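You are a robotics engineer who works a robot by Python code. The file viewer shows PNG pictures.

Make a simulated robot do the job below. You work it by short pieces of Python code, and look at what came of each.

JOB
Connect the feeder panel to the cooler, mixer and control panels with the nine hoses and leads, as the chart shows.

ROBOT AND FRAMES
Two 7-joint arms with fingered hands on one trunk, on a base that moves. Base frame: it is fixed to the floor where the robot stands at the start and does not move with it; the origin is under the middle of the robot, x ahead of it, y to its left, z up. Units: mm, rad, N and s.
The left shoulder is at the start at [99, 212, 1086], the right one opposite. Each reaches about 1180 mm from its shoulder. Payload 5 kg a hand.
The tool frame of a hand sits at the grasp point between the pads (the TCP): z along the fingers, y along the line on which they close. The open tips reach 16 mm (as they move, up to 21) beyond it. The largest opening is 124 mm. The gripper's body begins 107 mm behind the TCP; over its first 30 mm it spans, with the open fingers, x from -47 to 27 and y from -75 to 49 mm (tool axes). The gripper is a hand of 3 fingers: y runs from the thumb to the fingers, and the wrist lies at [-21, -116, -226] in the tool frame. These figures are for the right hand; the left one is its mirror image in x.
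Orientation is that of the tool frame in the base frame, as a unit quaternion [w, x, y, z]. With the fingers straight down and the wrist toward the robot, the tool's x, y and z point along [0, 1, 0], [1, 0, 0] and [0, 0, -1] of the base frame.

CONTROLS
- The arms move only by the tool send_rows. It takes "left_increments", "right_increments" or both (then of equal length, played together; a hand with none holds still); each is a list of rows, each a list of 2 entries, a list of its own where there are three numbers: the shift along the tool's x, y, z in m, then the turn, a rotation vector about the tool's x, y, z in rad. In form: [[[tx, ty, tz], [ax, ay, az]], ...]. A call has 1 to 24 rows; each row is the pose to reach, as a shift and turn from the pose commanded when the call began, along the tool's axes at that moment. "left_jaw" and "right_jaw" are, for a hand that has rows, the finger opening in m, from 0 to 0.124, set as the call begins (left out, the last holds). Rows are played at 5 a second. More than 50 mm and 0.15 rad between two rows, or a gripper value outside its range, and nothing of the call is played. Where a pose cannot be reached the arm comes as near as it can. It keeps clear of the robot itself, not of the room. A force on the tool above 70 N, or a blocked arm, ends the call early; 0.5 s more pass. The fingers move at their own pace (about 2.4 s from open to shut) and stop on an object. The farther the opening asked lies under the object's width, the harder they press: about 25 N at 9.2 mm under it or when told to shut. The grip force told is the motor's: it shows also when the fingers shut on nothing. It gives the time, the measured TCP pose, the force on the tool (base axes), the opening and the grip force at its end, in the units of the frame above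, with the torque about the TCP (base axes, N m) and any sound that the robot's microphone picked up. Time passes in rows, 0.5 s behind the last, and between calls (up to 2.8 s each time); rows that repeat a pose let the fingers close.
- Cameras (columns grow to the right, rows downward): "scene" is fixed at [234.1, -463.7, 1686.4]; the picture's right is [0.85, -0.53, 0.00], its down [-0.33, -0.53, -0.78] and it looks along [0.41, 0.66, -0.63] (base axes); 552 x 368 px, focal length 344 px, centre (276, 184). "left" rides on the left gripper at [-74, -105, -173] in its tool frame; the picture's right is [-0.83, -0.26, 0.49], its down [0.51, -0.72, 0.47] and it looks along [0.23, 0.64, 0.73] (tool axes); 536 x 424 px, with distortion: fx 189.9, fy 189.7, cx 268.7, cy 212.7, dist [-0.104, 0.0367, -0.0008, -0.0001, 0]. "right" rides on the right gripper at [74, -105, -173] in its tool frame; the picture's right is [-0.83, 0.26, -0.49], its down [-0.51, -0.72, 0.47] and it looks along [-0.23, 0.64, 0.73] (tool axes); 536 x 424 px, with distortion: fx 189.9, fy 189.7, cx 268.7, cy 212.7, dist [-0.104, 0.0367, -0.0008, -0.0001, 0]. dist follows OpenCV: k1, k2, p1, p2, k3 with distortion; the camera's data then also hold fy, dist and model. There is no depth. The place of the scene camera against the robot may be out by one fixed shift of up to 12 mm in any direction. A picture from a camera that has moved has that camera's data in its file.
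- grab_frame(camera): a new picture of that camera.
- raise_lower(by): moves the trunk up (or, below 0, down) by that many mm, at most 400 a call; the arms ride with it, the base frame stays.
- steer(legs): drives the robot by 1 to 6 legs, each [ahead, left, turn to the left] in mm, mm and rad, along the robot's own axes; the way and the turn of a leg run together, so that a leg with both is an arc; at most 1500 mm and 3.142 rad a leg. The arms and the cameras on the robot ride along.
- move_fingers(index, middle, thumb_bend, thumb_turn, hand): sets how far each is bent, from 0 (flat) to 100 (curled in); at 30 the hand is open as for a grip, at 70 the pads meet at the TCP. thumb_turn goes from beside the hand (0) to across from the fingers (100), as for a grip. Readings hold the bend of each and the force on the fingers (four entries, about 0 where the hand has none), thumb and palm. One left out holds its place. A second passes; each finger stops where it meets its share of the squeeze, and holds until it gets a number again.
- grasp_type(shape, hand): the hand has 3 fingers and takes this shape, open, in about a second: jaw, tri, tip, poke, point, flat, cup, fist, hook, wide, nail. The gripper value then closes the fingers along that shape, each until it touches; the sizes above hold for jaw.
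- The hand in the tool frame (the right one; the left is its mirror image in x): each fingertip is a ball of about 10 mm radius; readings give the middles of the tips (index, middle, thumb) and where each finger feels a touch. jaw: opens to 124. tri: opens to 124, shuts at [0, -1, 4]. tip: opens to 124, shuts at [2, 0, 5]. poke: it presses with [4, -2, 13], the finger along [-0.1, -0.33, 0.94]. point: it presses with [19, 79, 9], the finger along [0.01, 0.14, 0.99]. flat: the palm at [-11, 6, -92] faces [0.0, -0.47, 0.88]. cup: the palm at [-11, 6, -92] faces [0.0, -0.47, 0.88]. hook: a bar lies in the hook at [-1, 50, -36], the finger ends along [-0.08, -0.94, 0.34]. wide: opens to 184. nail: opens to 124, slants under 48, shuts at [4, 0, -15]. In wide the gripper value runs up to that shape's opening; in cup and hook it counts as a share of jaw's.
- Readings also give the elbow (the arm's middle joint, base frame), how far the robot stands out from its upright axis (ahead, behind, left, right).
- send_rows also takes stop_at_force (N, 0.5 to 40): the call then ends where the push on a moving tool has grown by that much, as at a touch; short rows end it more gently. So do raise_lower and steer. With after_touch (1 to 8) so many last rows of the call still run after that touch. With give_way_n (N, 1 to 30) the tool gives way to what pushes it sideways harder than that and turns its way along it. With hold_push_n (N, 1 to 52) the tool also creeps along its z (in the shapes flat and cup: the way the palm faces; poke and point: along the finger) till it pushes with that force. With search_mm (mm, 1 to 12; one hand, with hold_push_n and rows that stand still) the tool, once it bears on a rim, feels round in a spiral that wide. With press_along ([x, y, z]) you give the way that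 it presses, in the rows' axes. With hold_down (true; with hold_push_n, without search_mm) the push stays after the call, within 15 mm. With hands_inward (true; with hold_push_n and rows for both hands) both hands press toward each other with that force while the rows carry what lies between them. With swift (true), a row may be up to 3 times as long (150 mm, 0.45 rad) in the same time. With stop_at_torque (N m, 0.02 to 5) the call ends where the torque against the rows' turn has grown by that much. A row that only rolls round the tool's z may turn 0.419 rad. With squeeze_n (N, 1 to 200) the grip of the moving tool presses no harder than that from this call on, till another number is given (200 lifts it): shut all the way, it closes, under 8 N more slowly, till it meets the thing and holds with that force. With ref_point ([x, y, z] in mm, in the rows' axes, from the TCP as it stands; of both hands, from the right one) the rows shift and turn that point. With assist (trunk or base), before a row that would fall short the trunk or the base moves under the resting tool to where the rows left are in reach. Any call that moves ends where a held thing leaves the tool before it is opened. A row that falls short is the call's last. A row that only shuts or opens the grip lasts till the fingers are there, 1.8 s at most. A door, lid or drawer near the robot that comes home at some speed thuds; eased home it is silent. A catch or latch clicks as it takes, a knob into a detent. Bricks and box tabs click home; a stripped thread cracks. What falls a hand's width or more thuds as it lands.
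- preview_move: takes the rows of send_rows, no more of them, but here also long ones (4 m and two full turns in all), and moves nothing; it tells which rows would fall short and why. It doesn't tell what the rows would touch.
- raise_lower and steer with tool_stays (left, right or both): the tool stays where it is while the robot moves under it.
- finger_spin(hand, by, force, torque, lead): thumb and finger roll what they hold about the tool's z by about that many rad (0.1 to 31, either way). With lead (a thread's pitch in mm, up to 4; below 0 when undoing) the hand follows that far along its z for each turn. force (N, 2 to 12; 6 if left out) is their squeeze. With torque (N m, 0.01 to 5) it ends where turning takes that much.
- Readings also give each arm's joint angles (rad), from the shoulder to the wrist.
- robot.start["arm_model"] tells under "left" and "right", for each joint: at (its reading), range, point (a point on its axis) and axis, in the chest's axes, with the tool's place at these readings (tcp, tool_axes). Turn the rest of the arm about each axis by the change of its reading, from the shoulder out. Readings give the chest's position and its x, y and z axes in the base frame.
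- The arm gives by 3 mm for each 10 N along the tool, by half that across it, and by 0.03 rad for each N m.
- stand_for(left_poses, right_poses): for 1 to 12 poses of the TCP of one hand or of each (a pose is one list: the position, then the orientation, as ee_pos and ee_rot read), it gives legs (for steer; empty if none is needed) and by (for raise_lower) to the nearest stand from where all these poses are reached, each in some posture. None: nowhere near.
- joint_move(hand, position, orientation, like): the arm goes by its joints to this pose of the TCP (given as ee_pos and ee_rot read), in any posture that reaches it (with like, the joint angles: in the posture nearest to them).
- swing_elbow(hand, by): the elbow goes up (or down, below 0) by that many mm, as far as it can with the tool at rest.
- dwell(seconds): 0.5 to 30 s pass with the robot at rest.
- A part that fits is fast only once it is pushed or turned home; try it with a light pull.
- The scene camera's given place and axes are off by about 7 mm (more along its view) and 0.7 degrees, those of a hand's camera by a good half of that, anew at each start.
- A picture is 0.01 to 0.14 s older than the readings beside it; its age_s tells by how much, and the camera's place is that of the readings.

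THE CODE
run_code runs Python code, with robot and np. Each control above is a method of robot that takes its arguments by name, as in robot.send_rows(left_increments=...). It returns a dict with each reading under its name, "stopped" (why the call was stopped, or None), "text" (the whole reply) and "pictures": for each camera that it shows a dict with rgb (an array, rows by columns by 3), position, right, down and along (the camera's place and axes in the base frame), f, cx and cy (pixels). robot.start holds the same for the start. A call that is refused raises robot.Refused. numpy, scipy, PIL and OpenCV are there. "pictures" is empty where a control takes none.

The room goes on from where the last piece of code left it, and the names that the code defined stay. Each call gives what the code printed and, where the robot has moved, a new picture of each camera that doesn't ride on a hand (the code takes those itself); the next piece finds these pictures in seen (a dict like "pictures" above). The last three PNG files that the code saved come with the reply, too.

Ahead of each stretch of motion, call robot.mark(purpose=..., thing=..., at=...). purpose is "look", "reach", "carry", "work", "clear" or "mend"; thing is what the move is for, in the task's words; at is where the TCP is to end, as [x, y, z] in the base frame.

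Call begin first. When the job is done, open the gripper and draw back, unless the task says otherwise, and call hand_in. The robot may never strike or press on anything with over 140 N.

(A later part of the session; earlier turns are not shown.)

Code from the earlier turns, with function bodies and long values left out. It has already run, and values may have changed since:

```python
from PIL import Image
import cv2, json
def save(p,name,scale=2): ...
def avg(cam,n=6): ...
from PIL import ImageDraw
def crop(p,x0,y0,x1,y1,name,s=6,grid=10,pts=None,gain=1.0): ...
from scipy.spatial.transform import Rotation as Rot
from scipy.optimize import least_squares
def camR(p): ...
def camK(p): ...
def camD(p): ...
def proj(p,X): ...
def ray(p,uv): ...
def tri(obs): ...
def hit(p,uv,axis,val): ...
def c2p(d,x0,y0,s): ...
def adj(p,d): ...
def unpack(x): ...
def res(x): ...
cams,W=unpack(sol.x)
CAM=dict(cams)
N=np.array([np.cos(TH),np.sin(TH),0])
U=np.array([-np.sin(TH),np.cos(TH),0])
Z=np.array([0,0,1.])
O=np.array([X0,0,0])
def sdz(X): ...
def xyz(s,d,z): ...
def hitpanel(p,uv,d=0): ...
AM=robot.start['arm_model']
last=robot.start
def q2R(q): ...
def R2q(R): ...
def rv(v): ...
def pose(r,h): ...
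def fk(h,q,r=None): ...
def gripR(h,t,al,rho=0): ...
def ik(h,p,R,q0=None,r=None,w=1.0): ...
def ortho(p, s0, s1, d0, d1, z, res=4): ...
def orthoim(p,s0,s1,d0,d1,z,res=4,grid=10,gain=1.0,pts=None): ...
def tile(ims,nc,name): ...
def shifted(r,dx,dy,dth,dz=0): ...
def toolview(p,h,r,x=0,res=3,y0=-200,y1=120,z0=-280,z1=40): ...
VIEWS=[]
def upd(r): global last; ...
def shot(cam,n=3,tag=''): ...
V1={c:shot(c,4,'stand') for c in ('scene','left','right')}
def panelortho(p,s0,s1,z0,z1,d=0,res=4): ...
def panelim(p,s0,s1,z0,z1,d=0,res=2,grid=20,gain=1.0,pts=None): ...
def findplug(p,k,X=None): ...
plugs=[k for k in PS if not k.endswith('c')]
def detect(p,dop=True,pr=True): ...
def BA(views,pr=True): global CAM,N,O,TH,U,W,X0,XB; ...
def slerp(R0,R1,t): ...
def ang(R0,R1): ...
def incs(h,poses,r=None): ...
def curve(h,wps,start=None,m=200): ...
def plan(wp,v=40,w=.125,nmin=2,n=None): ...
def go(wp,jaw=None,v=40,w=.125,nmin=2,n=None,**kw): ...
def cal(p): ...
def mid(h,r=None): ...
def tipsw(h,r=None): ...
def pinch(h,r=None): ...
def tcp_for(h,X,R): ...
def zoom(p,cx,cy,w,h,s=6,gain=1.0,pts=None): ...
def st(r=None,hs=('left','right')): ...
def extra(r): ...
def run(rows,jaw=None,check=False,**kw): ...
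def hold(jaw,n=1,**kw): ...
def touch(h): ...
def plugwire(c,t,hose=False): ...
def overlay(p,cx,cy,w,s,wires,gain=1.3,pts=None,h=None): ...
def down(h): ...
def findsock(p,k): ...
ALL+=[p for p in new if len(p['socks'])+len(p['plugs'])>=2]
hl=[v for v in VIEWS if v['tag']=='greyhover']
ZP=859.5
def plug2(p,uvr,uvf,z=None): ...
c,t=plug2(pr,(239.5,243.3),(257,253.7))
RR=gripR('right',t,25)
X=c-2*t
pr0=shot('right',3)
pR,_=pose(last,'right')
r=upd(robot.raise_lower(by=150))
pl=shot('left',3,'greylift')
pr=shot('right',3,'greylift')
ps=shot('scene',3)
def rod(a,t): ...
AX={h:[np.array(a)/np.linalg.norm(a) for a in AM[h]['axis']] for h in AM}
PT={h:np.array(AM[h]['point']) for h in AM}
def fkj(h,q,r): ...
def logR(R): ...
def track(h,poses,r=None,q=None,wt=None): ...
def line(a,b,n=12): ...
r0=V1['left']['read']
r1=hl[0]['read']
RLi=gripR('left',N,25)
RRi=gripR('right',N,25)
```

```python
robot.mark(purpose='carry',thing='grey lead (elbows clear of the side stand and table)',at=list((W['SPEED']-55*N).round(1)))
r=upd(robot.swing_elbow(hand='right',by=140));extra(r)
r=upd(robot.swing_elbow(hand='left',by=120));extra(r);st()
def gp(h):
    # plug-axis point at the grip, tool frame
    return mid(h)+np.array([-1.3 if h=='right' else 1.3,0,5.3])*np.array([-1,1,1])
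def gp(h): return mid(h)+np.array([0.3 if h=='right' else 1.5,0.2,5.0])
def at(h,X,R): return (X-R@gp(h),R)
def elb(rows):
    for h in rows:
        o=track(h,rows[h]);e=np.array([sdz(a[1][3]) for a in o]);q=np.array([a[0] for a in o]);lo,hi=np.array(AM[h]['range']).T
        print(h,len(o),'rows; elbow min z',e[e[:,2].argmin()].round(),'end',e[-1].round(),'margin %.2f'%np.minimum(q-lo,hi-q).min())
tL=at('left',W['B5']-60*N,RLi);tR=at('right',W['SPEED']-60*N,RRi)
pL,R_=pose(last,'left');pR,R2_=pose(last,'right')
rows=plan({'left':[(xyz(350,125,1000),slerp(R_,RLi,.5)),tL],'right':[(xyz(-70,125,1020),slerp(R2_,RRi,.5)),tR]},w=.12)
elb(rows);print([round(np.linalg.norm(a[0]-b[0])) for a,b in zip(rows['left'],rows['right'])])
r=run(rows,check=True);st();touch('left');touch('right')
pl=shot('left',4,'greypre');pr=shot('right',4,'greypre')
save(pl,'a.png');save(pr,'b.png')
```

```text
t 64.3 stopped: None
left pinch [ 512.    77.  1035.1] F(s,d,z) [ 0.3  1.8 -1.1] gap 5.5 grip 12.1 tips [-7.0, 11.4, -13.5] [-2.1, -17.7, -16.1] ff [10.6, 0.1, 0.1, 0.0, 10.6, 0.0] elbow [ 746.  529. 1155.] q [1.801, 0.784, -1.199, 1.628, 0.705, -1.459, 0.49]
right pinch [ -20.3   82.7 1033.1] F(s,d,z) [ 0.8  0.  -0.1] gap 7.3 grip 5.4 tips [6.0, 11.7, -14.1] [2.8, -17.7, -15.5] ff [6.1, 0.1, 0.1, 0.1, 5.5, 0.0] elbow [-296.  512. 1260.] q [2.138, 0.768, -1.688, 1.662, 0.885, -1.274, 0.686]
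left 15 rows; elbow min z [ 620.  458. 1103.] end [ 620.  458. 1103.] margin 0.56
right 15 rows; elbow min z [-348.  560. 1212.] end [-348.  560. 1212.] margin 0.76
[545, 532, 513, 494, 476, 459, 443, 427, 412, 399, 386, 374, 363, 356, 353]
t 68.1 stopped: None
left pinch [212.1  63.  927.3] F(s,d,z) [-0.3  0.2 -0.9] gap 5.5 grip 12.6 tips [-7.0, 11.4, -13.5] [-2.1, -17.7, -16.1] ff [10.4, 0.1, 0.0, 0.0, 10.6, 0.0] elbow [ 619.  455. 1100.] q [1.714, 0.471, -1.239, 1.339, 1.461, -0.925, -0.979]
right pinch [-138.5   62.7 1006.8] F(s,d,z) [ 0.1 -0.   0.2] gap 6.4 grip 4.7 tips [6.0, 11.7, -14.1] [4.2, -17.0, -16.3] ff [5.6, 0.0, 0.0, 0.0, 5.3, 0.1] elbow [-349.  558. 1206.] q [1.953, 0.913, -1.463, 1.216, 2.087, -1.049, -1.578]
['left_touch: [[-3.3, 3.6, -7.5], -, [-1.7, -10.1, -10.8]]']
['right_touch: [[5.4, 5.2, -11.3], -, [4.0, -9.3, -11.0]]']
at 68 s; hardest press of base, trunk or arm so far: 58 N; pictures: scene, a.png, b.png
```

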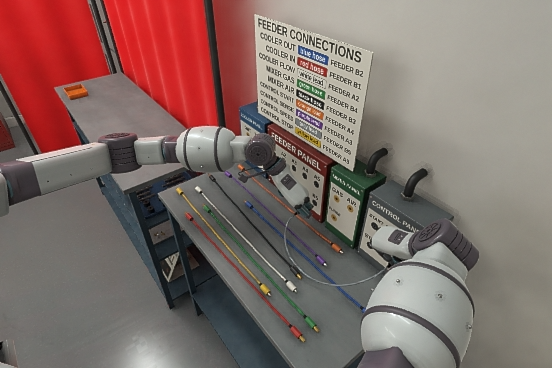

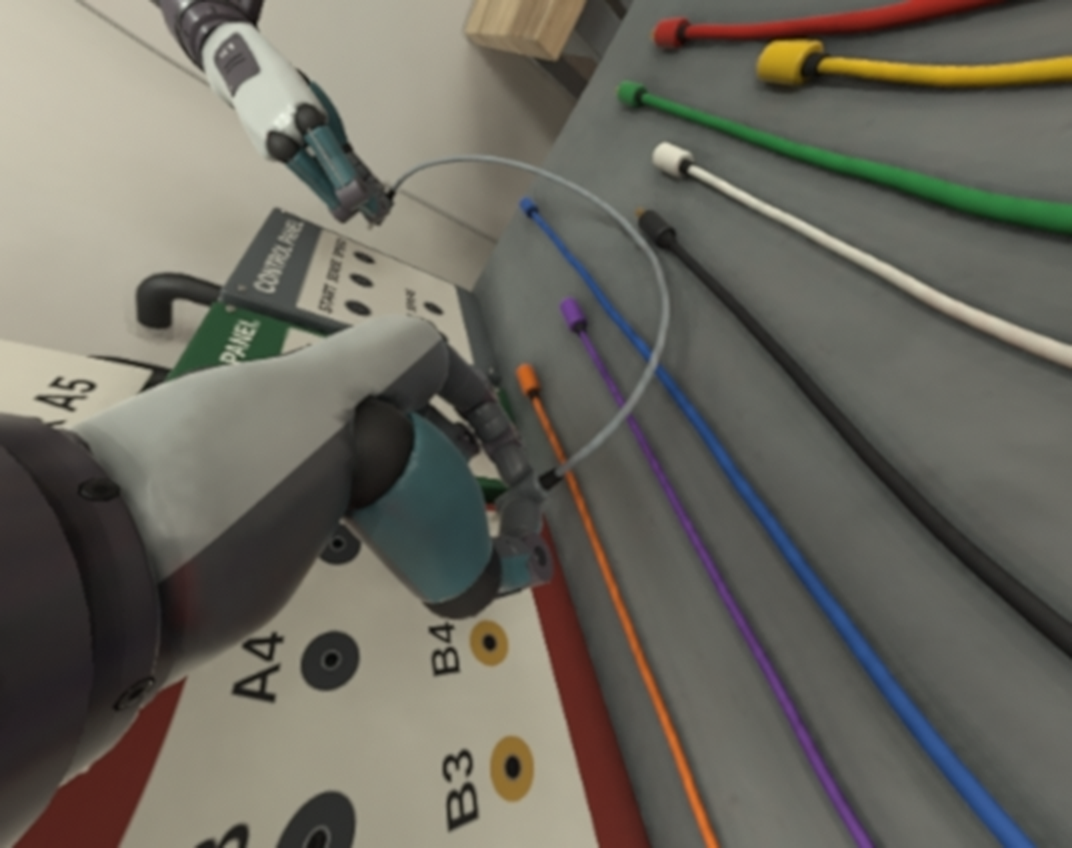

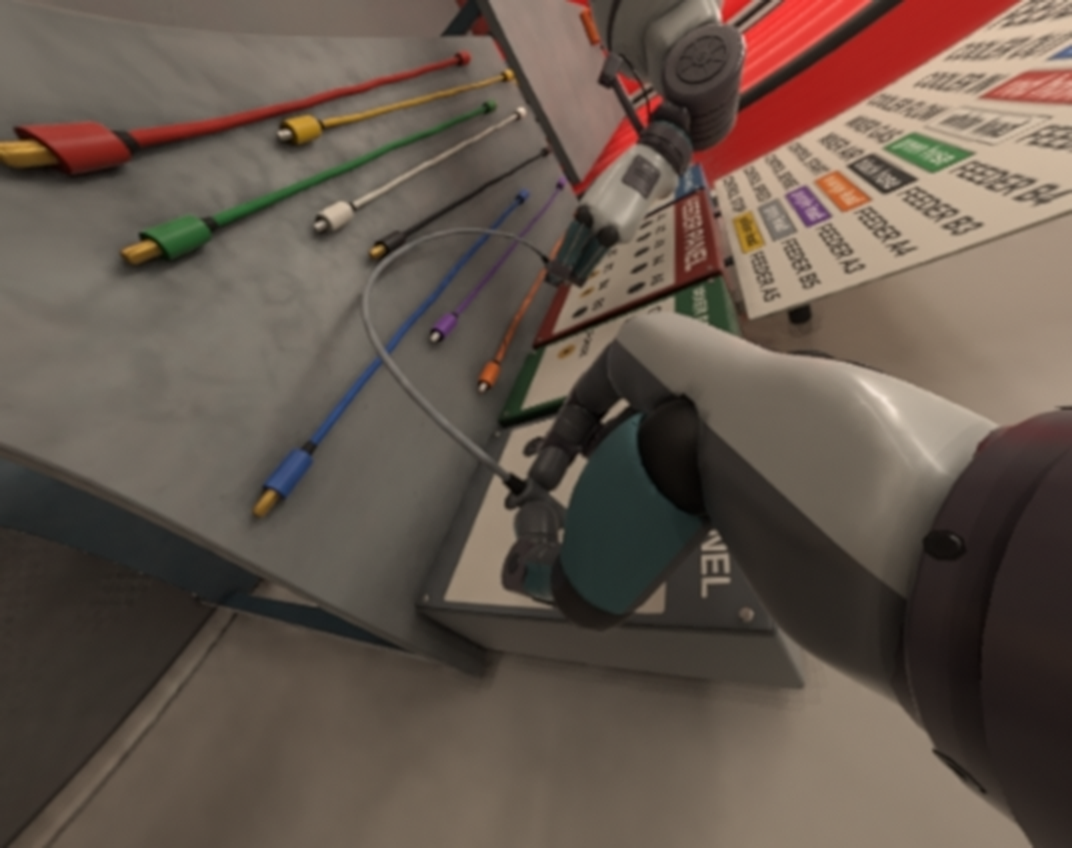

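```python
ps=shot('scene',4)
plugs_all=list(plugs)
for p in (pl,pr): detect(p,dop=False)
for p in ALL:
    if p['cam']!='scene' and p['tag'] not in('start','stand'): p['plugs']={}
for p in [v for v in VIEWS if v['tag']=='greylift']: detect(p,dop=False);ALL.append(p)
ALL+=[pl,pr];ALL=[p for p in ALL if len(p['socks'])+len(p['plugs'])>=2];BA(ALL)
def held(h,pitch=0,yaw=0,off=2,dy=0,dz=0,al=25,r=None):
    # plug centre and axis in the world from pose in the hand
    p,R=pose(r or last,h);a=np.radians(al);sg=1 if h=='left' else -1
    t=np.array([sg*np.cos(a),0,np.sin(a)]);up=np.array([sg*np.sin(a),0,-np.cos(a)]);y=np.array([0,1.,0])
    t2=t+np.tan(np.radians(pitch))*up+np.tan(np.radians(yaw))*y;t2/=np.linalg.norm(t2)
    m=mid(h,r)+np.array([0.3 if h=='right' else 1.5,0.2,5.0])
    return p+R@(m+off*t2+dy*y+dz*up),R@t2
def showheld(h,c,t,views,hose=False,name=None):
    ims=[]
    for p in views:
        uv=proj(cal(p),c)[0];dist=np.linalg.norm(c-p['position']);w=int(np.clip(70*p['f']/dist,22,56))
        ims.append(overlay(p,*uv,w,int(600/w),plugwire(c,t,hose),1.7 if p['cam']=='right' else 1.35))
    return ims
cL,tL_=held('left');cR,tR_=held('right')
tile(showheld('left',cL,tL_,(pl,pr,ps))+showheld('right',cR,tR_,(pr,pl,ps)),3,'a.png')
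```

```text
left greypre A4(2.8,0.3) B3(1.9,1.7)
right greypre A3(0.4,-2.8) A4(-0.0,-2.5) A5(-0.3,-2.5) B5(-0.5,-3.0) PURGE(-0.8,-2.9)
left greylift A1(-0.1,0.6) A2(0.2,0.6) A3(0.2,0.6) B2(-0.0,0.6) B3(0.1,0.9) B4(0.2,0.9)
right greylift A5(1.1,-1.2) B4(1.1,-1.7) B5(1.2,-1.7) GAS(1.0,-1.2) AIR(0.8,-1.1) PURGE(1.0,-2.0) STOP(-0.0,-3.3)
chi2 104.12903734185977 517 plane [ 812.13    0.1  1002.45  922.58  862.45] th 0.1006 sd [0.45 0.   0.69 0.7  0.84] s [ 601.06  544.91  435.18  378.95  322.87  266.91  211.    121.24   65.07  -25.79  -81.64 -137.89] sd [0.51 0.42 0.45]
scene [-6.84 -3.75  3.99] [ 0.25 -0.11  0.24]
left [ 2.65 -0.34 -2.09] [-0.15  0.37  0.37]
right [ 3.73 -1.13  1.64] [0.3  0.29 0.33]
dv [0.0, 1.9, 0.9, 1.1, 1.1, 0.6, 0.5, 0.9, 1.5, 1.1, 2.3, 0.9, 0.3, 2.0, 0.5, 1.1]
at 68 s; hardest press of base, trunk or arm so far: 58 N; pictures: a.png
```

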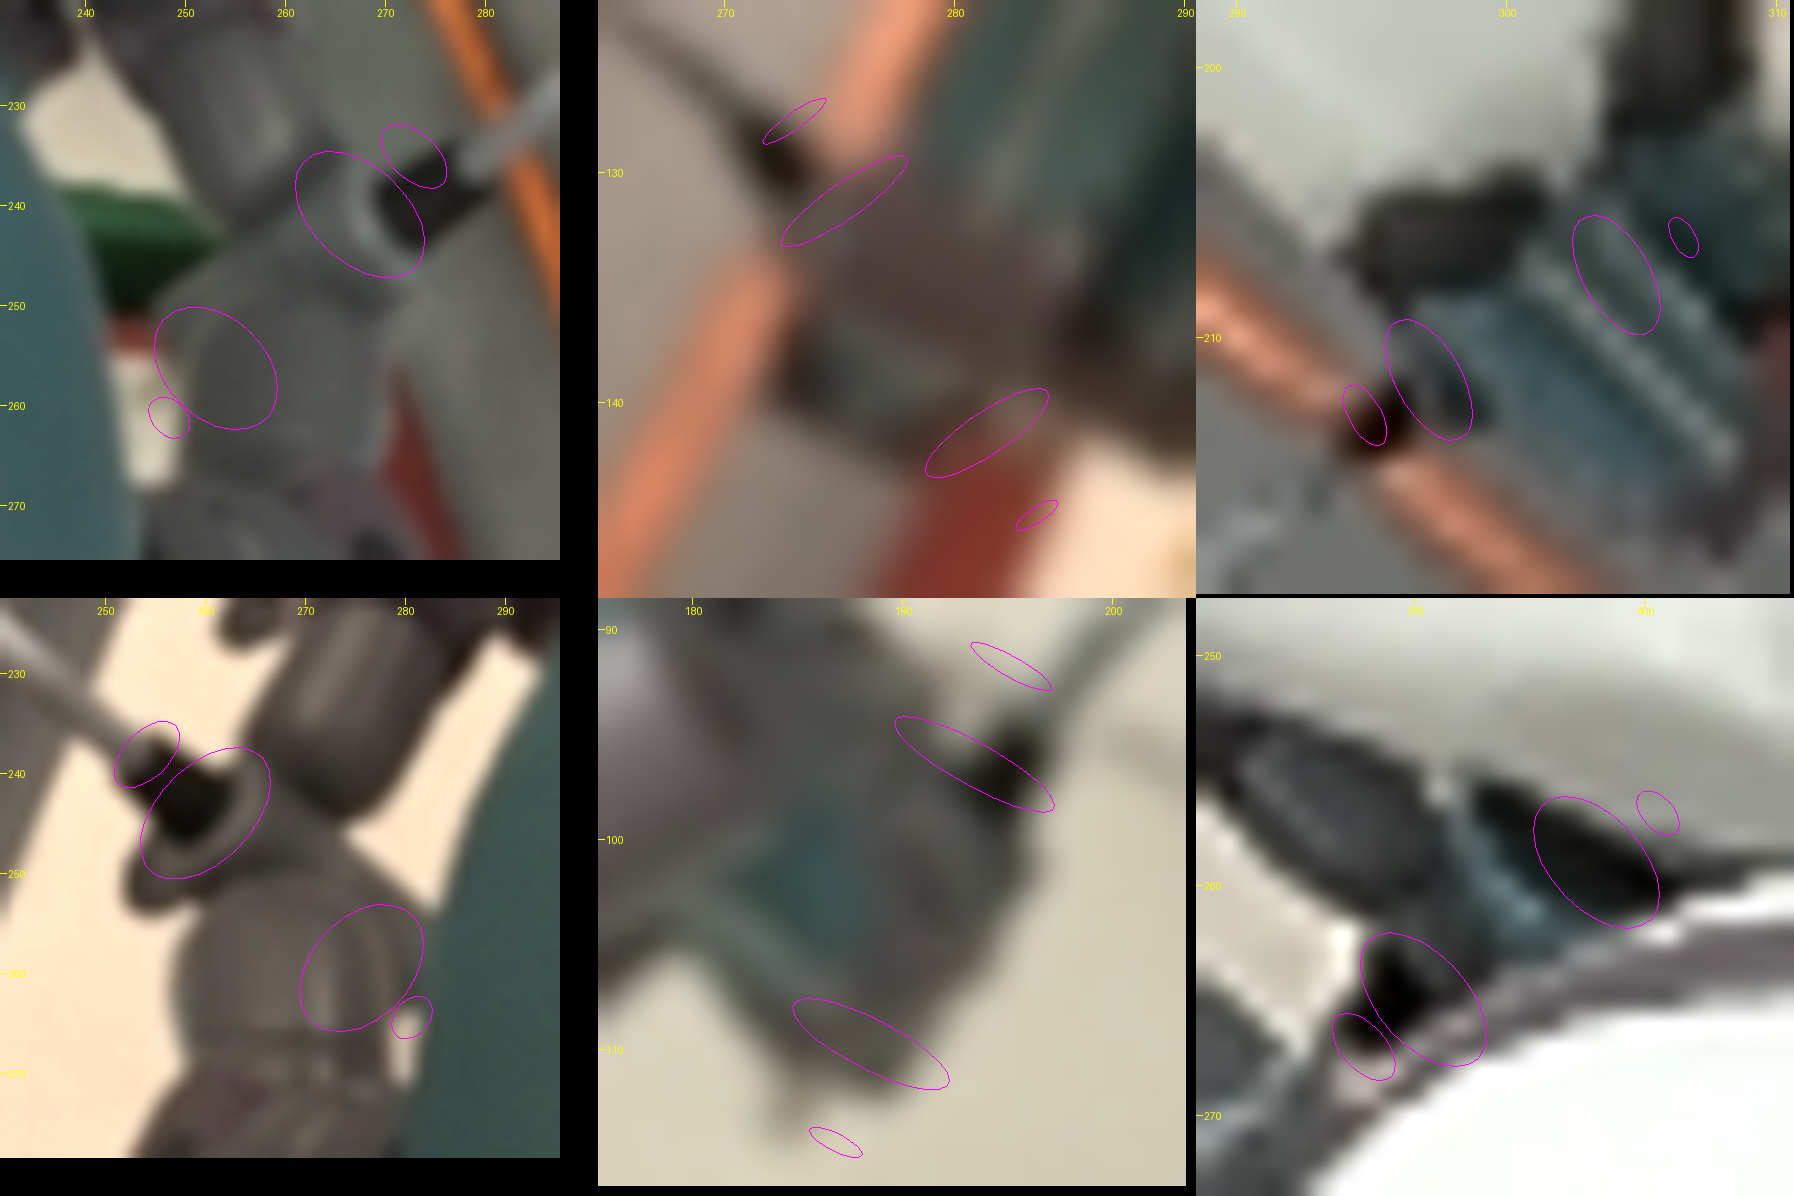

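```python
def fitheld(h,obs,al=25,off0=2,r=None,pr=True):
    # obs: list of (picture, [(x along the axis, (u,v)), ...])
    def f(x):
        c,t=held(h,*x[:5],al=al,r=r);res=[x[0]/15,x[1]/8,(x[2]-off0)/2.5,x[3]/.8,x[4]/1.2]
        for i,(p,pts) in enumerate(obs):
            b=x[5+2*i:7+2*i];sb=.6 if p['cam']==h else .8
            for a,uv in pts: res+=list((proj(cal(p),c+a*t)[0]+b-uv)/.4)
            res+=list(b/sb)
        return np.array(res)
    s=least_squares(f,np.zeros(5+2*len(obs)));c,t=held(h,*s.x[:5],al=al,r=r)
    if pr: print(h,'pitch,yaw,off,dy,dz',s.x[:5],'bias',s.x[5:],'sd',np.sqrt(np.diag(np.linalg.inv(s.jac.T@s.jac)))[:5],'cost %.1f'%s.cost,'centre',sdz(c),'dir(s,z) deg',np.degrees([t@U,t@Z]))
    return c,t,s.x[:5]
cL,tL_,xL=fitheld('left',[(pl,[(-15,(269.8,241.3)),(-25,(277.5,236.5)),(25,(246.5,259))]),(pr,[(-20,(272.2,129.5))]),(ps,[(-20,(295.2,213.2))])])
cR,tR_,xR=fitheld('right',[(pr,[(-15,(260.3,244)),(-25,(254,238.3))]),(pl,[(-20,(195.3,96.7)),(25,(184.2,114))]),(ps,[(-20,(389,265))])])
def sideim(p,s,d0,d1,z0,z1,res=4,gain=1.4):
    dd=np.arange(d1,d0,-1/res);zz=np.arange(z1,z0,-1/res);DD,ZZ=np.meshgrid(dd,zz);X=O+s*U-DD.reshape(-1,1)*N+ZZ.reshape(-1,1)*Z
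    uv=proj(cal(p),X).astype(np.float32);a=cv2.remap(p['rgb'],uv[:,0].reshape(DD.shape),uv[:,1].reshape(DD.shape),cv2.INTER_CUBIC)
    im=Image.fromarray(np.clip(a*gain,0,255).astype(np.uint8));dr=ImageDraw.Draw(im)
    for d in range(int(np.ceil(d0/20))*20,int(d1),20): x=(d1-d)*res;dr.line([x,0,x,im.height],fill=(120,120,0));dr.text((x+2,2),str(d),fill=(255,255,0))
    for z in range(int(np.ceil(z0/20))*20,int(z1),20): y=(z1-z)*res;dr.line([0,y,8,y],fill=(255,255,0));dr.text((10,y-5),str(z),fill=(255,255,0))
    return im
tile([sideim(pl,-100,10,200,970,1200),sideim(pr,175,10,200,890,1120,gain=1.8)],2,'b.png')
tile(showheld('left',cL,tL_,(pl,pr))+showheld('right',cR,tR_,(pr,pl)),4,'a.png')
```

```text
left pitch,yaw,off,dy,dz [ 9.44  3.18  0.78 -0.1  -0.36] bias [-0.04  0.1  -0.54 -0.11 -0.21  0.2 ] sd [1.03 0.87 0.87 0.59 0.8 ] cost 2.4 centre [211.76  60.81 923.14] dir(s,z) deg [-2.81  9.48]
right pitch,yaw,off,dy,dz [ 9.99 -4.28  4.18  0.54  0.23] bias [ 0.06 -0.19  0.04  0.57  0.06 -0.55] sd [1.28 2.26 0.79 0.65 0.81] cost 2.1 centre [-138.15   57.23 1003.08] dir(s,z) deg [-3.97 10.  ]
at 68 s; hardest press of base, trunk or arm so far: 58 N; pictures: b.png
```

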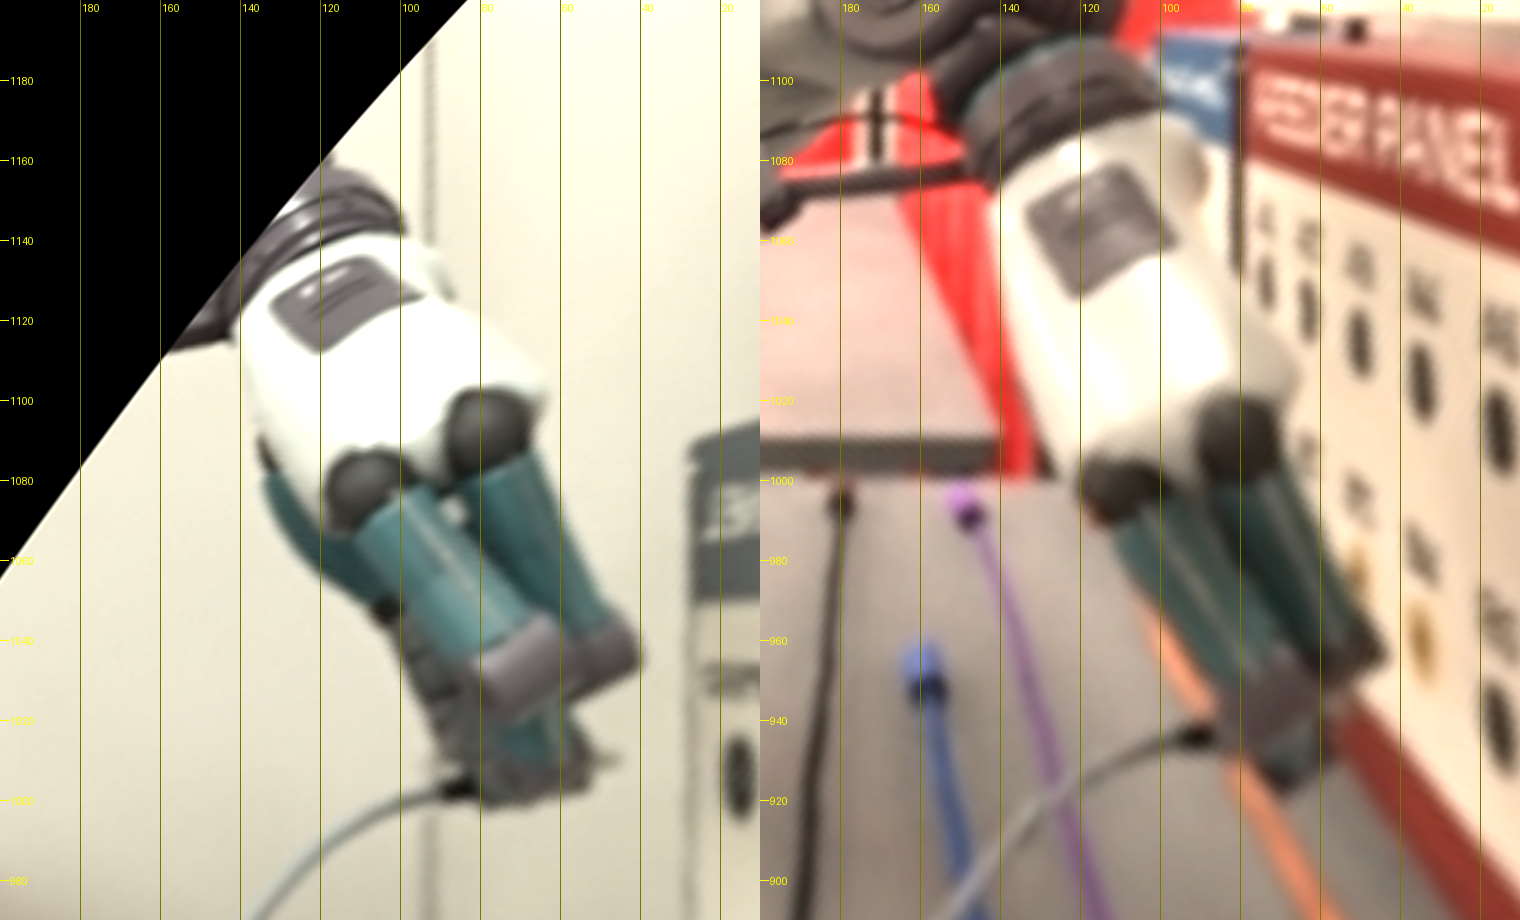

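```python
HELD={}
def sethold(h,c,t):
    p,R=pose(last,h);HELD[h]=(R.T@(c-p),R.T@t)
def plugnow(h):
    p,R=pose(last,h);return p+R@HELD[h][0],R@HELD[h][1]
def align(a,b):
    v=np.cross(a,b);s=np.linalg.norm(v);return rv(v/s*np.arctan2(s,a@b)) if s>1e-9 else np.eye(3)
def place(h,Xtip,tdes,Ltip=25.5,Rbase=None):
    R=pose(last,h)[1] if Rbase is None else Rbase;tdes=tdes/np.linalg.norm(tdes)
    R2=align(R@HELD[h][1],tdes)@R;return (Xtip-R2@(HELD[h][0]+Ltip*HELD[h][1]),R2)
def tipnow(h,Ltip=25.5):
    c,t=plugnow(h);return c+Ltip*t
sethold('left',cL,tL_);sethold('right',cR,tR_)
tup=N+np.tan(np.radians(4))*Z
robot.mark(purpose='carry',thing='grey lead to FEEDER B5 and CONTROL SPEED',at=list(place('left',W['B5']-6*N,tup)[0].round(1)))
go({'left':[place('left',W['B5']-6*N-.4*Z,tup)],'right':[place('right',W['SPEED']-8*N-.5*Z,tup)]},jaw={'left':0,'right':0},v=12,squeeze_n=18);st();touch('left');touch('right')
pl=shot('left',3,'greynear');pr=shot('right',3,'greynear')
for p in (pl,pr): detect(p,dop=False)
print(sdz(tipnow('left')),sdz(tipnow('right')))
def ringwire(k): ph=np.linspace(0,2*np.pi,33);return [W[k]+r_*(np.cos(ph)[:,None]*U+np.sin(ph)[:,None]*Z) for r_ in (12,3)]
def showheld(h,views,hose=False,k=None,ct=None):
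    ims=[];c,t=ct or plugnow(h)
    for p in views:
        uv=proj(cal(p),c+5*t)[0];dist=np.linalg.norm(c-p['position']);w=int(np.clip(70*p['f']/dist,28,56))
        ims.append(overlay(p,*uv,w,int(560/w),plugwire(c,t,hose)+(ringwire(k) if k else []),1.7 if p['cam']=='right' else 1.35))
    return ims
tile(showheld('left',(pl,pr),k='B5')+showheld('right',(pr,pl),k='SPEED'),2,'a.png')
```

```text
t 69.8 stopped: None
left pinch [210.6  36.1 924.3] F(s,d,z) [-0.2 -0.5 -0.9] gap 4.9 grip 18.4 tips [-7.8, 10.2, -13.9] [-2.3, -16.4, -16.3] ff [14.9, 0.0, 0.1, 0.0, 15.7, 0.0] elbow [ 582.  447. 1106.] q [1.738, 0.389, -1.22, 1.161, 1.527, -0.997, -1.014]
right pinch [-135.9   38.3 1006.2] F(s,d,z) [-0.2 -0.3  0.7] gap 6.4 grip 8.1 tips [6.0, 11.7, -14.1] [4.2, -16.0, -15.5] ff [7.0, 0.1, 0.0, 0.0, 7.0, 0.1] elbow [-303.  517. 1212.] q [1.969, 0.777, -1.454, 0.97, 2.124, -1.243, -1.665]
['left_touch: [[-4.6, 4.7, -7.7], -, [-1.8, -9.4, -9.6]]']
['right_touch: [[4.6, 4.8, -11.0], -, [2.7, -9.3, -11.3]]']
left greynear B3(-0.3,-0.2) START(2.6,0.4) SENSE(2.2,1.2) STOP(2.7,1.2) SPARE(3.6,1.4)
right greynear A5(0.2,-1.0) STOP(-0.9,0.3)
[210.74   6.22 921.5 ] [-135.63    7.43 1004.19]
at 70 s; hardest press of base, trunk or arm so far: 58 N; pictures: scene, a.png
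```

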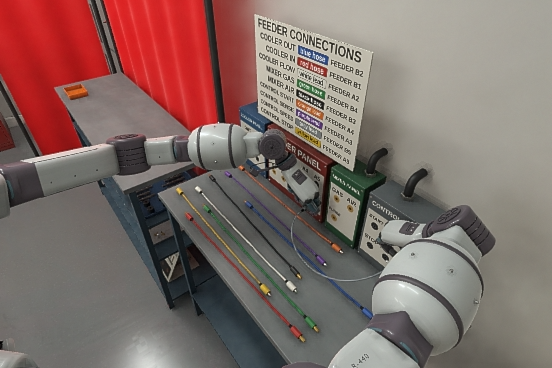

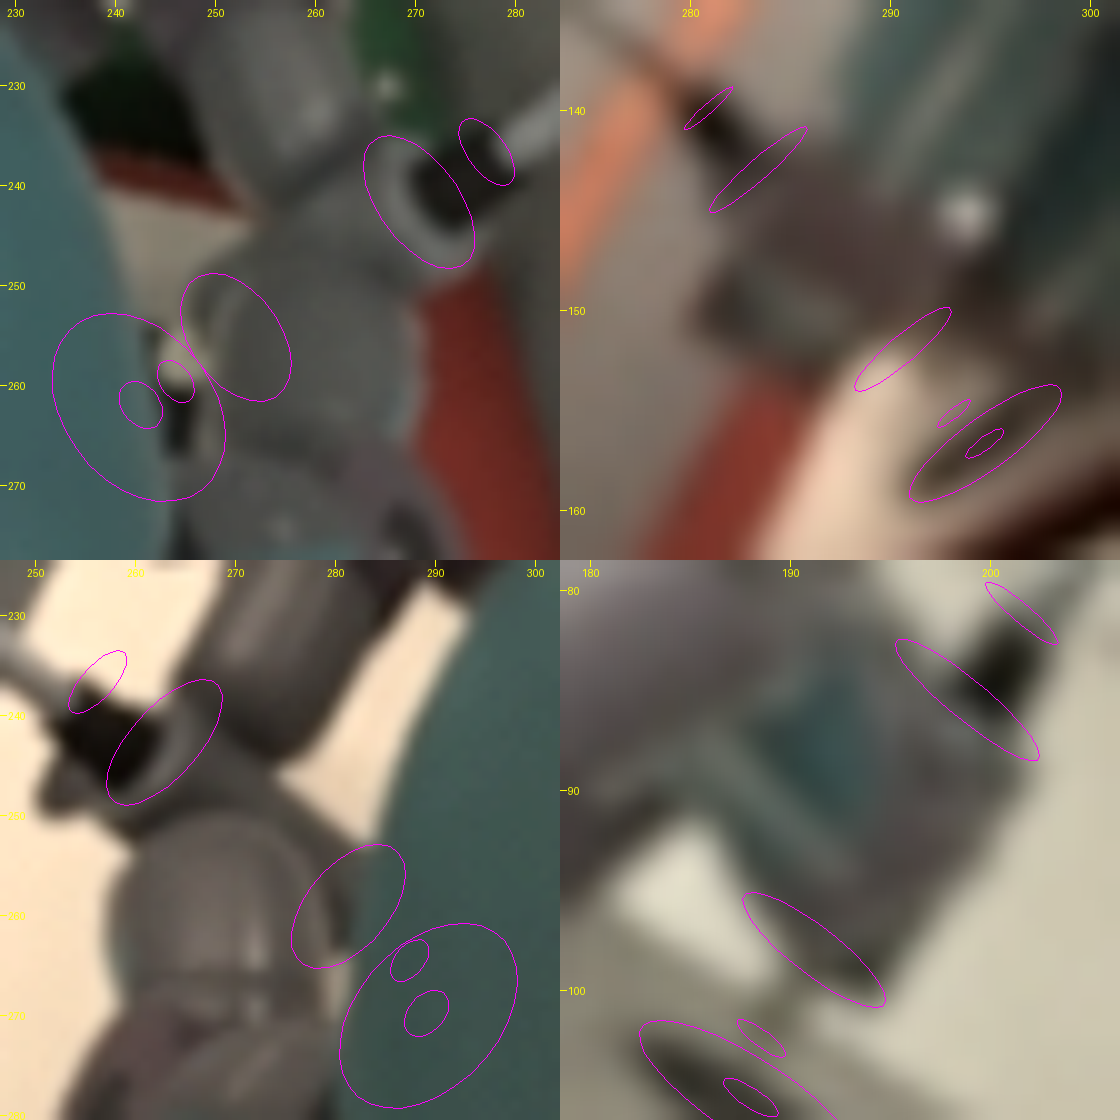

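```python
SC=np.array([.4,.4,.4,.001,.001,.001])
def calm(p): return adj(p,CAM[p['cam']])
def localfit(p,sp=2.0,pr=True):
    # pose error of this one picture from the sockets that it shows
    p['dv']=np.zeros(6)
    for it in range(2):
        detect(p,dop=False,pr=pr and it==0);ks=list(p['socks'])
        if not ks: print('no sockets');return
        uv=np.array([p['socks'][k] for k in ks]);X=np.array([W[k] for k in ks])
        wt=np.array([1/np.hypot(.15,.25*p['f']/np.linalg.norm(x-p['position'])) for x in X])[:,None]
        s=least_squares(lambda d:np.r_[((proj(adj(p,CAM[p['cam']]+d*SC),X)-uv)*wt).ravel(),d/sp],np.zeros(6),loss='soft_l1',f_scale=2);p['dv']=s.x
    if pr: print('  dv',s.x,'cost %.1f'%s.cost,ks)
def corr(p):
    a=calm(p);b=cal(p);Rc=camR(b)@camR(a).T;return Rc,b['position']-Rc@a['position']
def tpose(p):
    Rc,tc=corr(p);x,R=pose(p['read'],p['cam']);return Rc@x+tc,Rc@R
def heldT(h,x,al,r):
    pitch,yaw,off,dy,dz=x[:5];a=np.radians(al);sg=1 if h=='left' else -1
    t=np.array([sg*np.cos(a),0,np.sin(a)]);up=np.array([sg*np.sin(a),0,-np.cos(a)]);y=np.array([0,1.,0])
    t2=t+np.tan(np.radians(pitch))*up+np.tan(np.radians(yaw))*y;t2/=np.linalg.norm(t2)
    m=mid(h,r)+np.array([0.3 if h=='right' else 1.5,0.2,5.0]);return m+off*t2+dy*y+dz*up,t2
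TRUE={}
def fitheld(h,own,obs,al=25,off0=2,yaw0=0,pr=True):
    x0,R0=tpose(own);r=own['read']
    def f(x):
        c,t=heldT(h,x,al,r);c=x0+R0@c;t=R0@t;res=[(x[0]-5)/10,(x[1]-yaw0)/5,(x[2]-off0)/2.5,x[3]/.8,x[4]/1.0]
        for i,(p,pts) in enumerate(obs):
            b=x[5+2*i:7+2*i];sb=.35 if p['cam']==h else .7
            for a,uv in pts: res+=list((proj(cal(p),c+a*t)[0]+b-uv)/.4)
            res+=list(b/sb)
        return np.array(res)
    s=least_squares(f,np.zeros(5+2*len(obs)));HELD[h]=heldT(h,s.x,al,r);TRUE[h]=(x0,R0);c,t=x0+R0@HELD[h][0],R0@HELD[h][1]
    if pr: print(h,'pitch,yaw,off,dy,dz',s.x[:5],'bias',s.x[5:],'cost %.1f'%s.cost,'tip(25.5)',sdz(c+25.5*t),'dir(s,z) deg',np.degrees([t@U,t@Z]))
    return c,t
localfit(pl);localfit(pr)
for p in(pl,pr): print(sdz(tpose(p)[0])-sdz(pose(last,p['cam'])[0]))
ctL=fitheld('left',pl,[(pl,[(-15,(271.2,241.8)),(-25,(278.7,237)),(25,(245.8,257.3))]),(pr,[(-20,(280.7,140.2))])])
ctR=fitheld('right',pr,[(pr,[(-15,(260.3,244.3)),(-25,(253.5,239.5))]),(pl,[(-20,(200.3,84.5)),(25,(188.7,102.3))])])
print(sdz(W['B5']),sdz(W['SPEED']))
tile(showheld('left',(pl,pr),k='B5',ct=ctL)+showheld('right',(pr,pl),k='SPEED',ct=ctR),2,'a.png')
```

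```text
left greynear B3(-0.3,-0.2) START(2.6,0.4) SENSE(2.2,1.2) STOP(2.7,1.2) SPARE(3.6,1.4)
  dv [-0.   -0.45 -1.82  0.29  1.94  2.23] cost 4.1 ['B3', 'START', 'SENSE', 'STOP', 'SPARE']
right greynear A5(0.2,-1.0) STOP(-0.9,0.3)
  dv [ 0.04 -0.63 -0.39  0.57  0.76  1.17] cost 0.7 ['A5', 'STOP']
[0.32 0.71 0.26]
[0.2  0.23 0.27]
left pitch,yaw,off,dy,dz [12.24  6.11  0.07 -0.02  0.11] bias [-0.06  0.01 -0.67 -0.56] cost 2.7 tip(25.5) [209.57   8.3  923.52] dir(s,z) deg [-2.95  6.82]
right pitch,yaw,off,dy,dz [12.44  1.76  3.65 -0.68 -0.86] bias [-0.1   0.12 -0.09  0.18] cost 3.7 tip(25.5) [-133.16    8.37 1004.19] dir(s,z) deg [5.77 6.69]
[211.    -0.   922.58] [-137.89   -0.   1002.45]
at 70 s; hardest press of base, trunk or arm so far: 58 N; pictures: a.png
```

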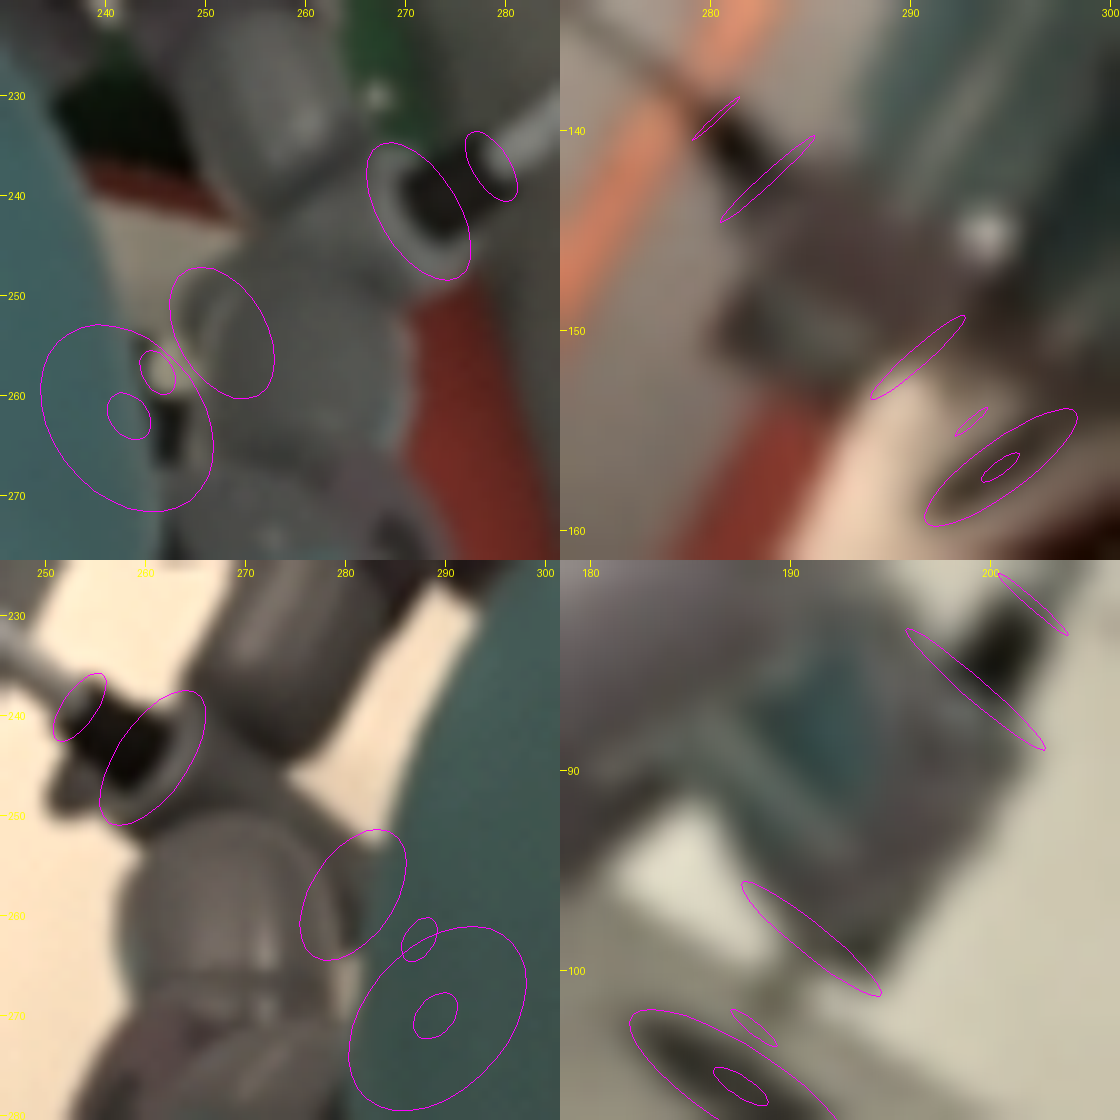

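```python
def rel(h,steps,piv=None):
    # steps: list of (world shift, world rotvec), cumulative from now, turning about world point piv
    p,R=pose(last,h);piv=p if piv is None else piv;out=[]
    for dx,dr in steps:
        Q=rv(dr);out.append((piv+dx+Q@(p-piv),Q@R))
    return out
def V(s=0,d=0,z=0): return s*U-d*N+z*Z
ZERO=np.zeros(3)
robot.mark(purpose='work',thing='grey lead plug into FEEDER B5',at=list((pose(last,'left')[0]+19*N).round(1)))
steps=[(V(1.0,-2.5,-.6),ZERO),(V(1.4,-5,-.9),ZERO)]+[(V(1.4,-d,-.9),ZERO) for d in (6.5,8,9.5,11,12.5)]
r=run({'left':rel('left',steps)},stop_at_force=3.5);st(hs=['left']);touch('left');print(last['left_wrist_torque'])
pl=shot('left',3,'b5');pr=shot('right',3,'b5');localfit(pl);x0,R0=tpose(pl);ct=(x0+R0@HELD['left'][0],R0@HELD['left'][1]);print(sdz(ct[0]+25.5*ct[1]))
tile(showheld('left',(pl,pr),k='B5',ct=ct),2,'a.png')
```

```text
>> stopped in row 7 (left hand): the force on the tool changed by as much as was asked; the commanded pose now lies on the row's line, as far along as the tool got
t 72.1 stopped: stopped in row 7 (left hand): the force on the tool changed by as much as was asked; the commanded pose now lies on the row's line, as far along as the tool got
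left pinch [211.5  25.1 923.7] F(s,d,z) [-1.3  0.7 -0.4] gap 4.9 grip 18.3 tips [-7.8, 10.2, -13.9] [-2.3, -16.4, -16.3] ff [16.2, 0.5, 0.1, 0.0, 16.1, 0.1] elbow [ 569.  442. 1106.] q [1.74, 0.368, -1.21, 1.11, 1.538, -1.002, -1.051]
['left_touch: [[-3.9, 5.1, -7.9], [25.8, 31.2, -33.2], [-1.7, -8.9, -10.1]]']
[0.01, -0.07, 0.0]
left b5 B3(-0.4,1.5) AIR(1.0,1.8) START(2.4,1.1) SENSE(1.5,1.9) STOP(2.3,1.9) SPARE(3.1,2.2) SPEED(4.0,1.4)
  dv [ 2.61  0.7  -0.14  1.    1.42  0.45] cost 5.9 ['B3', 'AIR', 'START', 'SENSE', 'STOP', 'SPARE', 'SPEED']
[210.5   -2.57 921.63]
at 72 s; hardest press of base, trunk or arm so far: 58 N; pictures: scene, a.png
```

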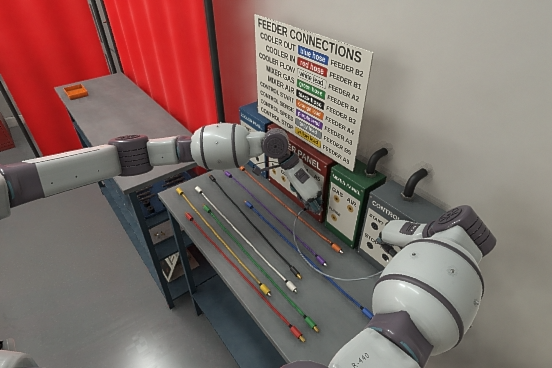

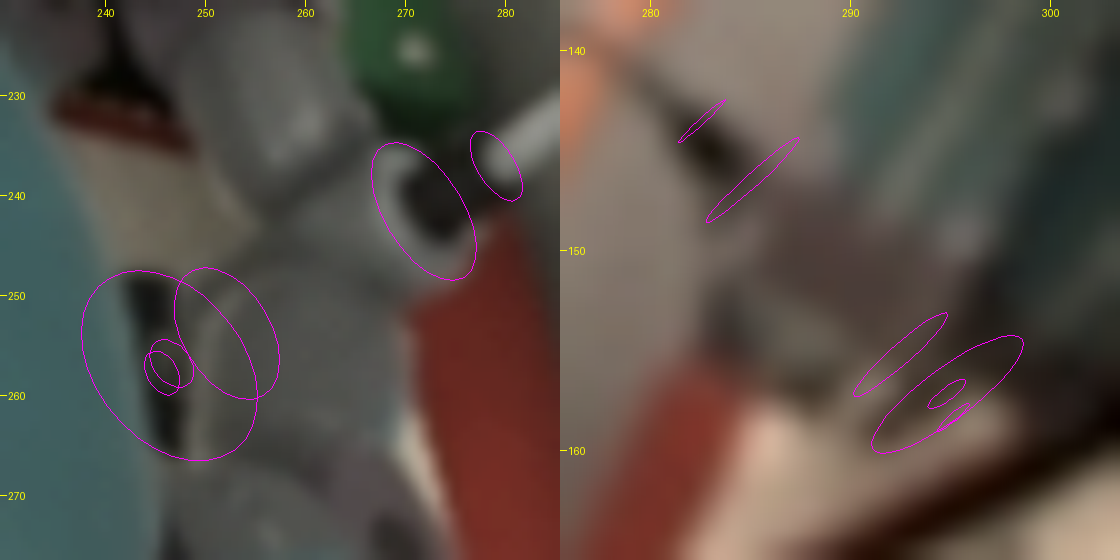

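```python
def gpw(h): p,R=pose(last,h);return p+R@gp(h)
piv=gpw('left');print(sdz(piv))
steps=[(V(1.0*f,-2.0*f,2.5*f),-U*np.radians(13)*f) for f in (.25,.5,.75,1)]
print(np.degrees(np.arccos(-(rel('left',steps,piv)[-1][1][:,2]@Z))))
r=run({'left':rel('left',steps,piv)},stop_at_force=8);st(hs=['left']);touch('left');print(sdz(gpw('left')))
r=run({'left':rel('left',[(V(0,-d,0),ZERO) for d in (1.5,3,4.5,6,7.5,9)])},stop_at_force=12);st(hs=['left']);touch('left');print(sdz(gpw('left')))
pl=shot('left',3,'b5');pr=shot('right',3,'b5');localfit(pl);localfit(pr);ct=(W['B5']-15*N,N)
tile(showheld('left',(pl,pr),k='B5',ct=ct),2,'a.png')
```

```text
[211.47  22.01 919.51]
32.59426239656301
t 73.5 stopped: None
left pinch [210.6  25.1 922.1] F(s,d,z) [-2.7  2.9 -5.5] gap 4.1 grip 18.0 tips [-8.8, 12.5, -12.4] [-3.8, -16.5, -15.7] ff [19.9, 0.0, 0.0, 0.0, 15.6, 0.0] elbow [ 606.  461. 1091.] q [1.695, 0.445, -1.227, 1.288, 1.354, -0.82, -0.993]
['left_touch: [[-3.3, 6.5, -6.7], -, [-3.4, -9.1, -9.2]]']
[210.6   21.18 918.74]
t 74.9 stopped: None
left pinch [210.8  21.4 923. ] F(s,d,z) [-2.7 12.3 -4.6] gap 5.2 grip 18.4 tips [-8.8, 12.5, -12.4] [-6.1, -16.5, -16.5] ff [21.1, 0.0, 0.0, 0.0, 18.3, 0.0] elbow [ 600.  458. 1091.] q [1.696, 0.435, -1.222, 1.265, 1.367, -0.822, -1.014]
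['left_touch: [[-4.3, 5.1, -7.2], -, [-4.9, -9.0, -9.7]]']
[210.75  17.42 919.56]
left b5 A4(-1.6,0.8) B3(-1.7,0.9) START(-0.2,1.5) SENSE(-0.9,2.1) STOP(-0.5,1.9) SPARE(-0.4,2.2)
  dv [ 2.25  2.41 -2.18 -0.85  2.6   1.18] cost 4.3 ['A4', 'B3', 'START', 'SENSE', 'STOP', 'SPARE']
right b5 A4(3.4,-2.6) A5(2.1,-2.1) PURGE(2.4,-2.2) STOP(-1.5,-0.3)
  dv [ 0.58 -1.11  0.39 -0.1   1.77  2.35] cost 4.3 ['A4', 'PURGE', 'STOP']
at 75 s; hardest press of base, trunk or arm so far: 58 N; pictures: scene, a.png
```

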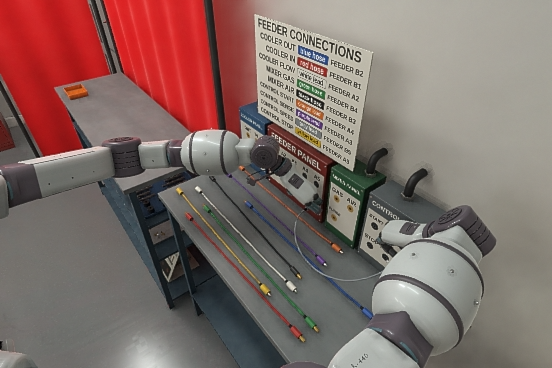

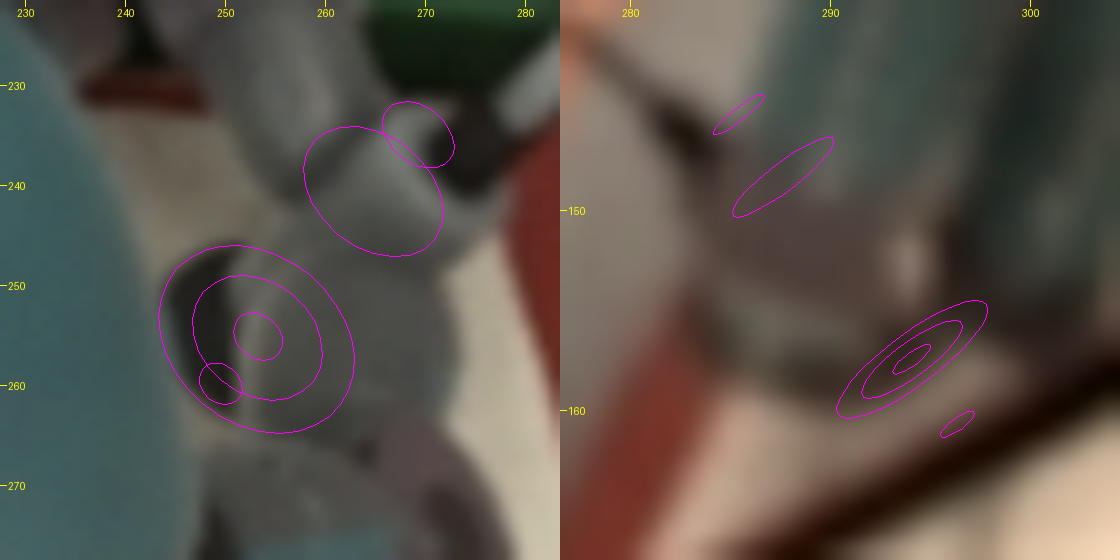

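```python
def fitsock(k,obs,pr=True):
    def mk(x):
        t=N+np.tan(np.radians(x[1]))*U+np.tan(np.radians(x[2]))*Z;t/=np.linalg.norm(t);return W[k]-(15+x[0])*t,t
    def f(x):
        c,t=mk(x);res=[x[0]/20,x[1]/20,x[2]/20]
        for i,(p,pts) in enumerate(obs):
            b=x[3+2*i:5+2*i]
            for a,uv in pts: res+=list((proj(cal(p),c+a*t)[0]+b-uv)/.4)
            res+=list(b/.5)
        return np.array(res)
    s=least_squares(f,np.zeros(3+2*len(obs)));print('gap,yaw,pitch',s.x[:3],'bias',s.x[3:],'cost %.1f'%s.cost,'sd',np.sqrt(np.diag(np.linalg.inv(s.jac.T@s.jac)))[:3]);return mk(s.x)
ps=shot('scene',3)
ct=fitsock('B5',[(pl,[(-20,(275,236.7)),(-25,(278.2,233.7))]),(pr,[(-20,(282.3,146.3))])])
tile(showheld('left',(pl,pr,ps),k='B5',ct=ct),3,'a.png')
```

```text
gap,yaw,pitch [ 5.38 -1.32  9.88] bias [-0.22  0.16 -0.71 -0.1 ] cost 2.2 sd [1.05 1.32 1.54]
at 75 s; hardest press of base, trunk or arm so far: 58 N; pictures: a.png
```

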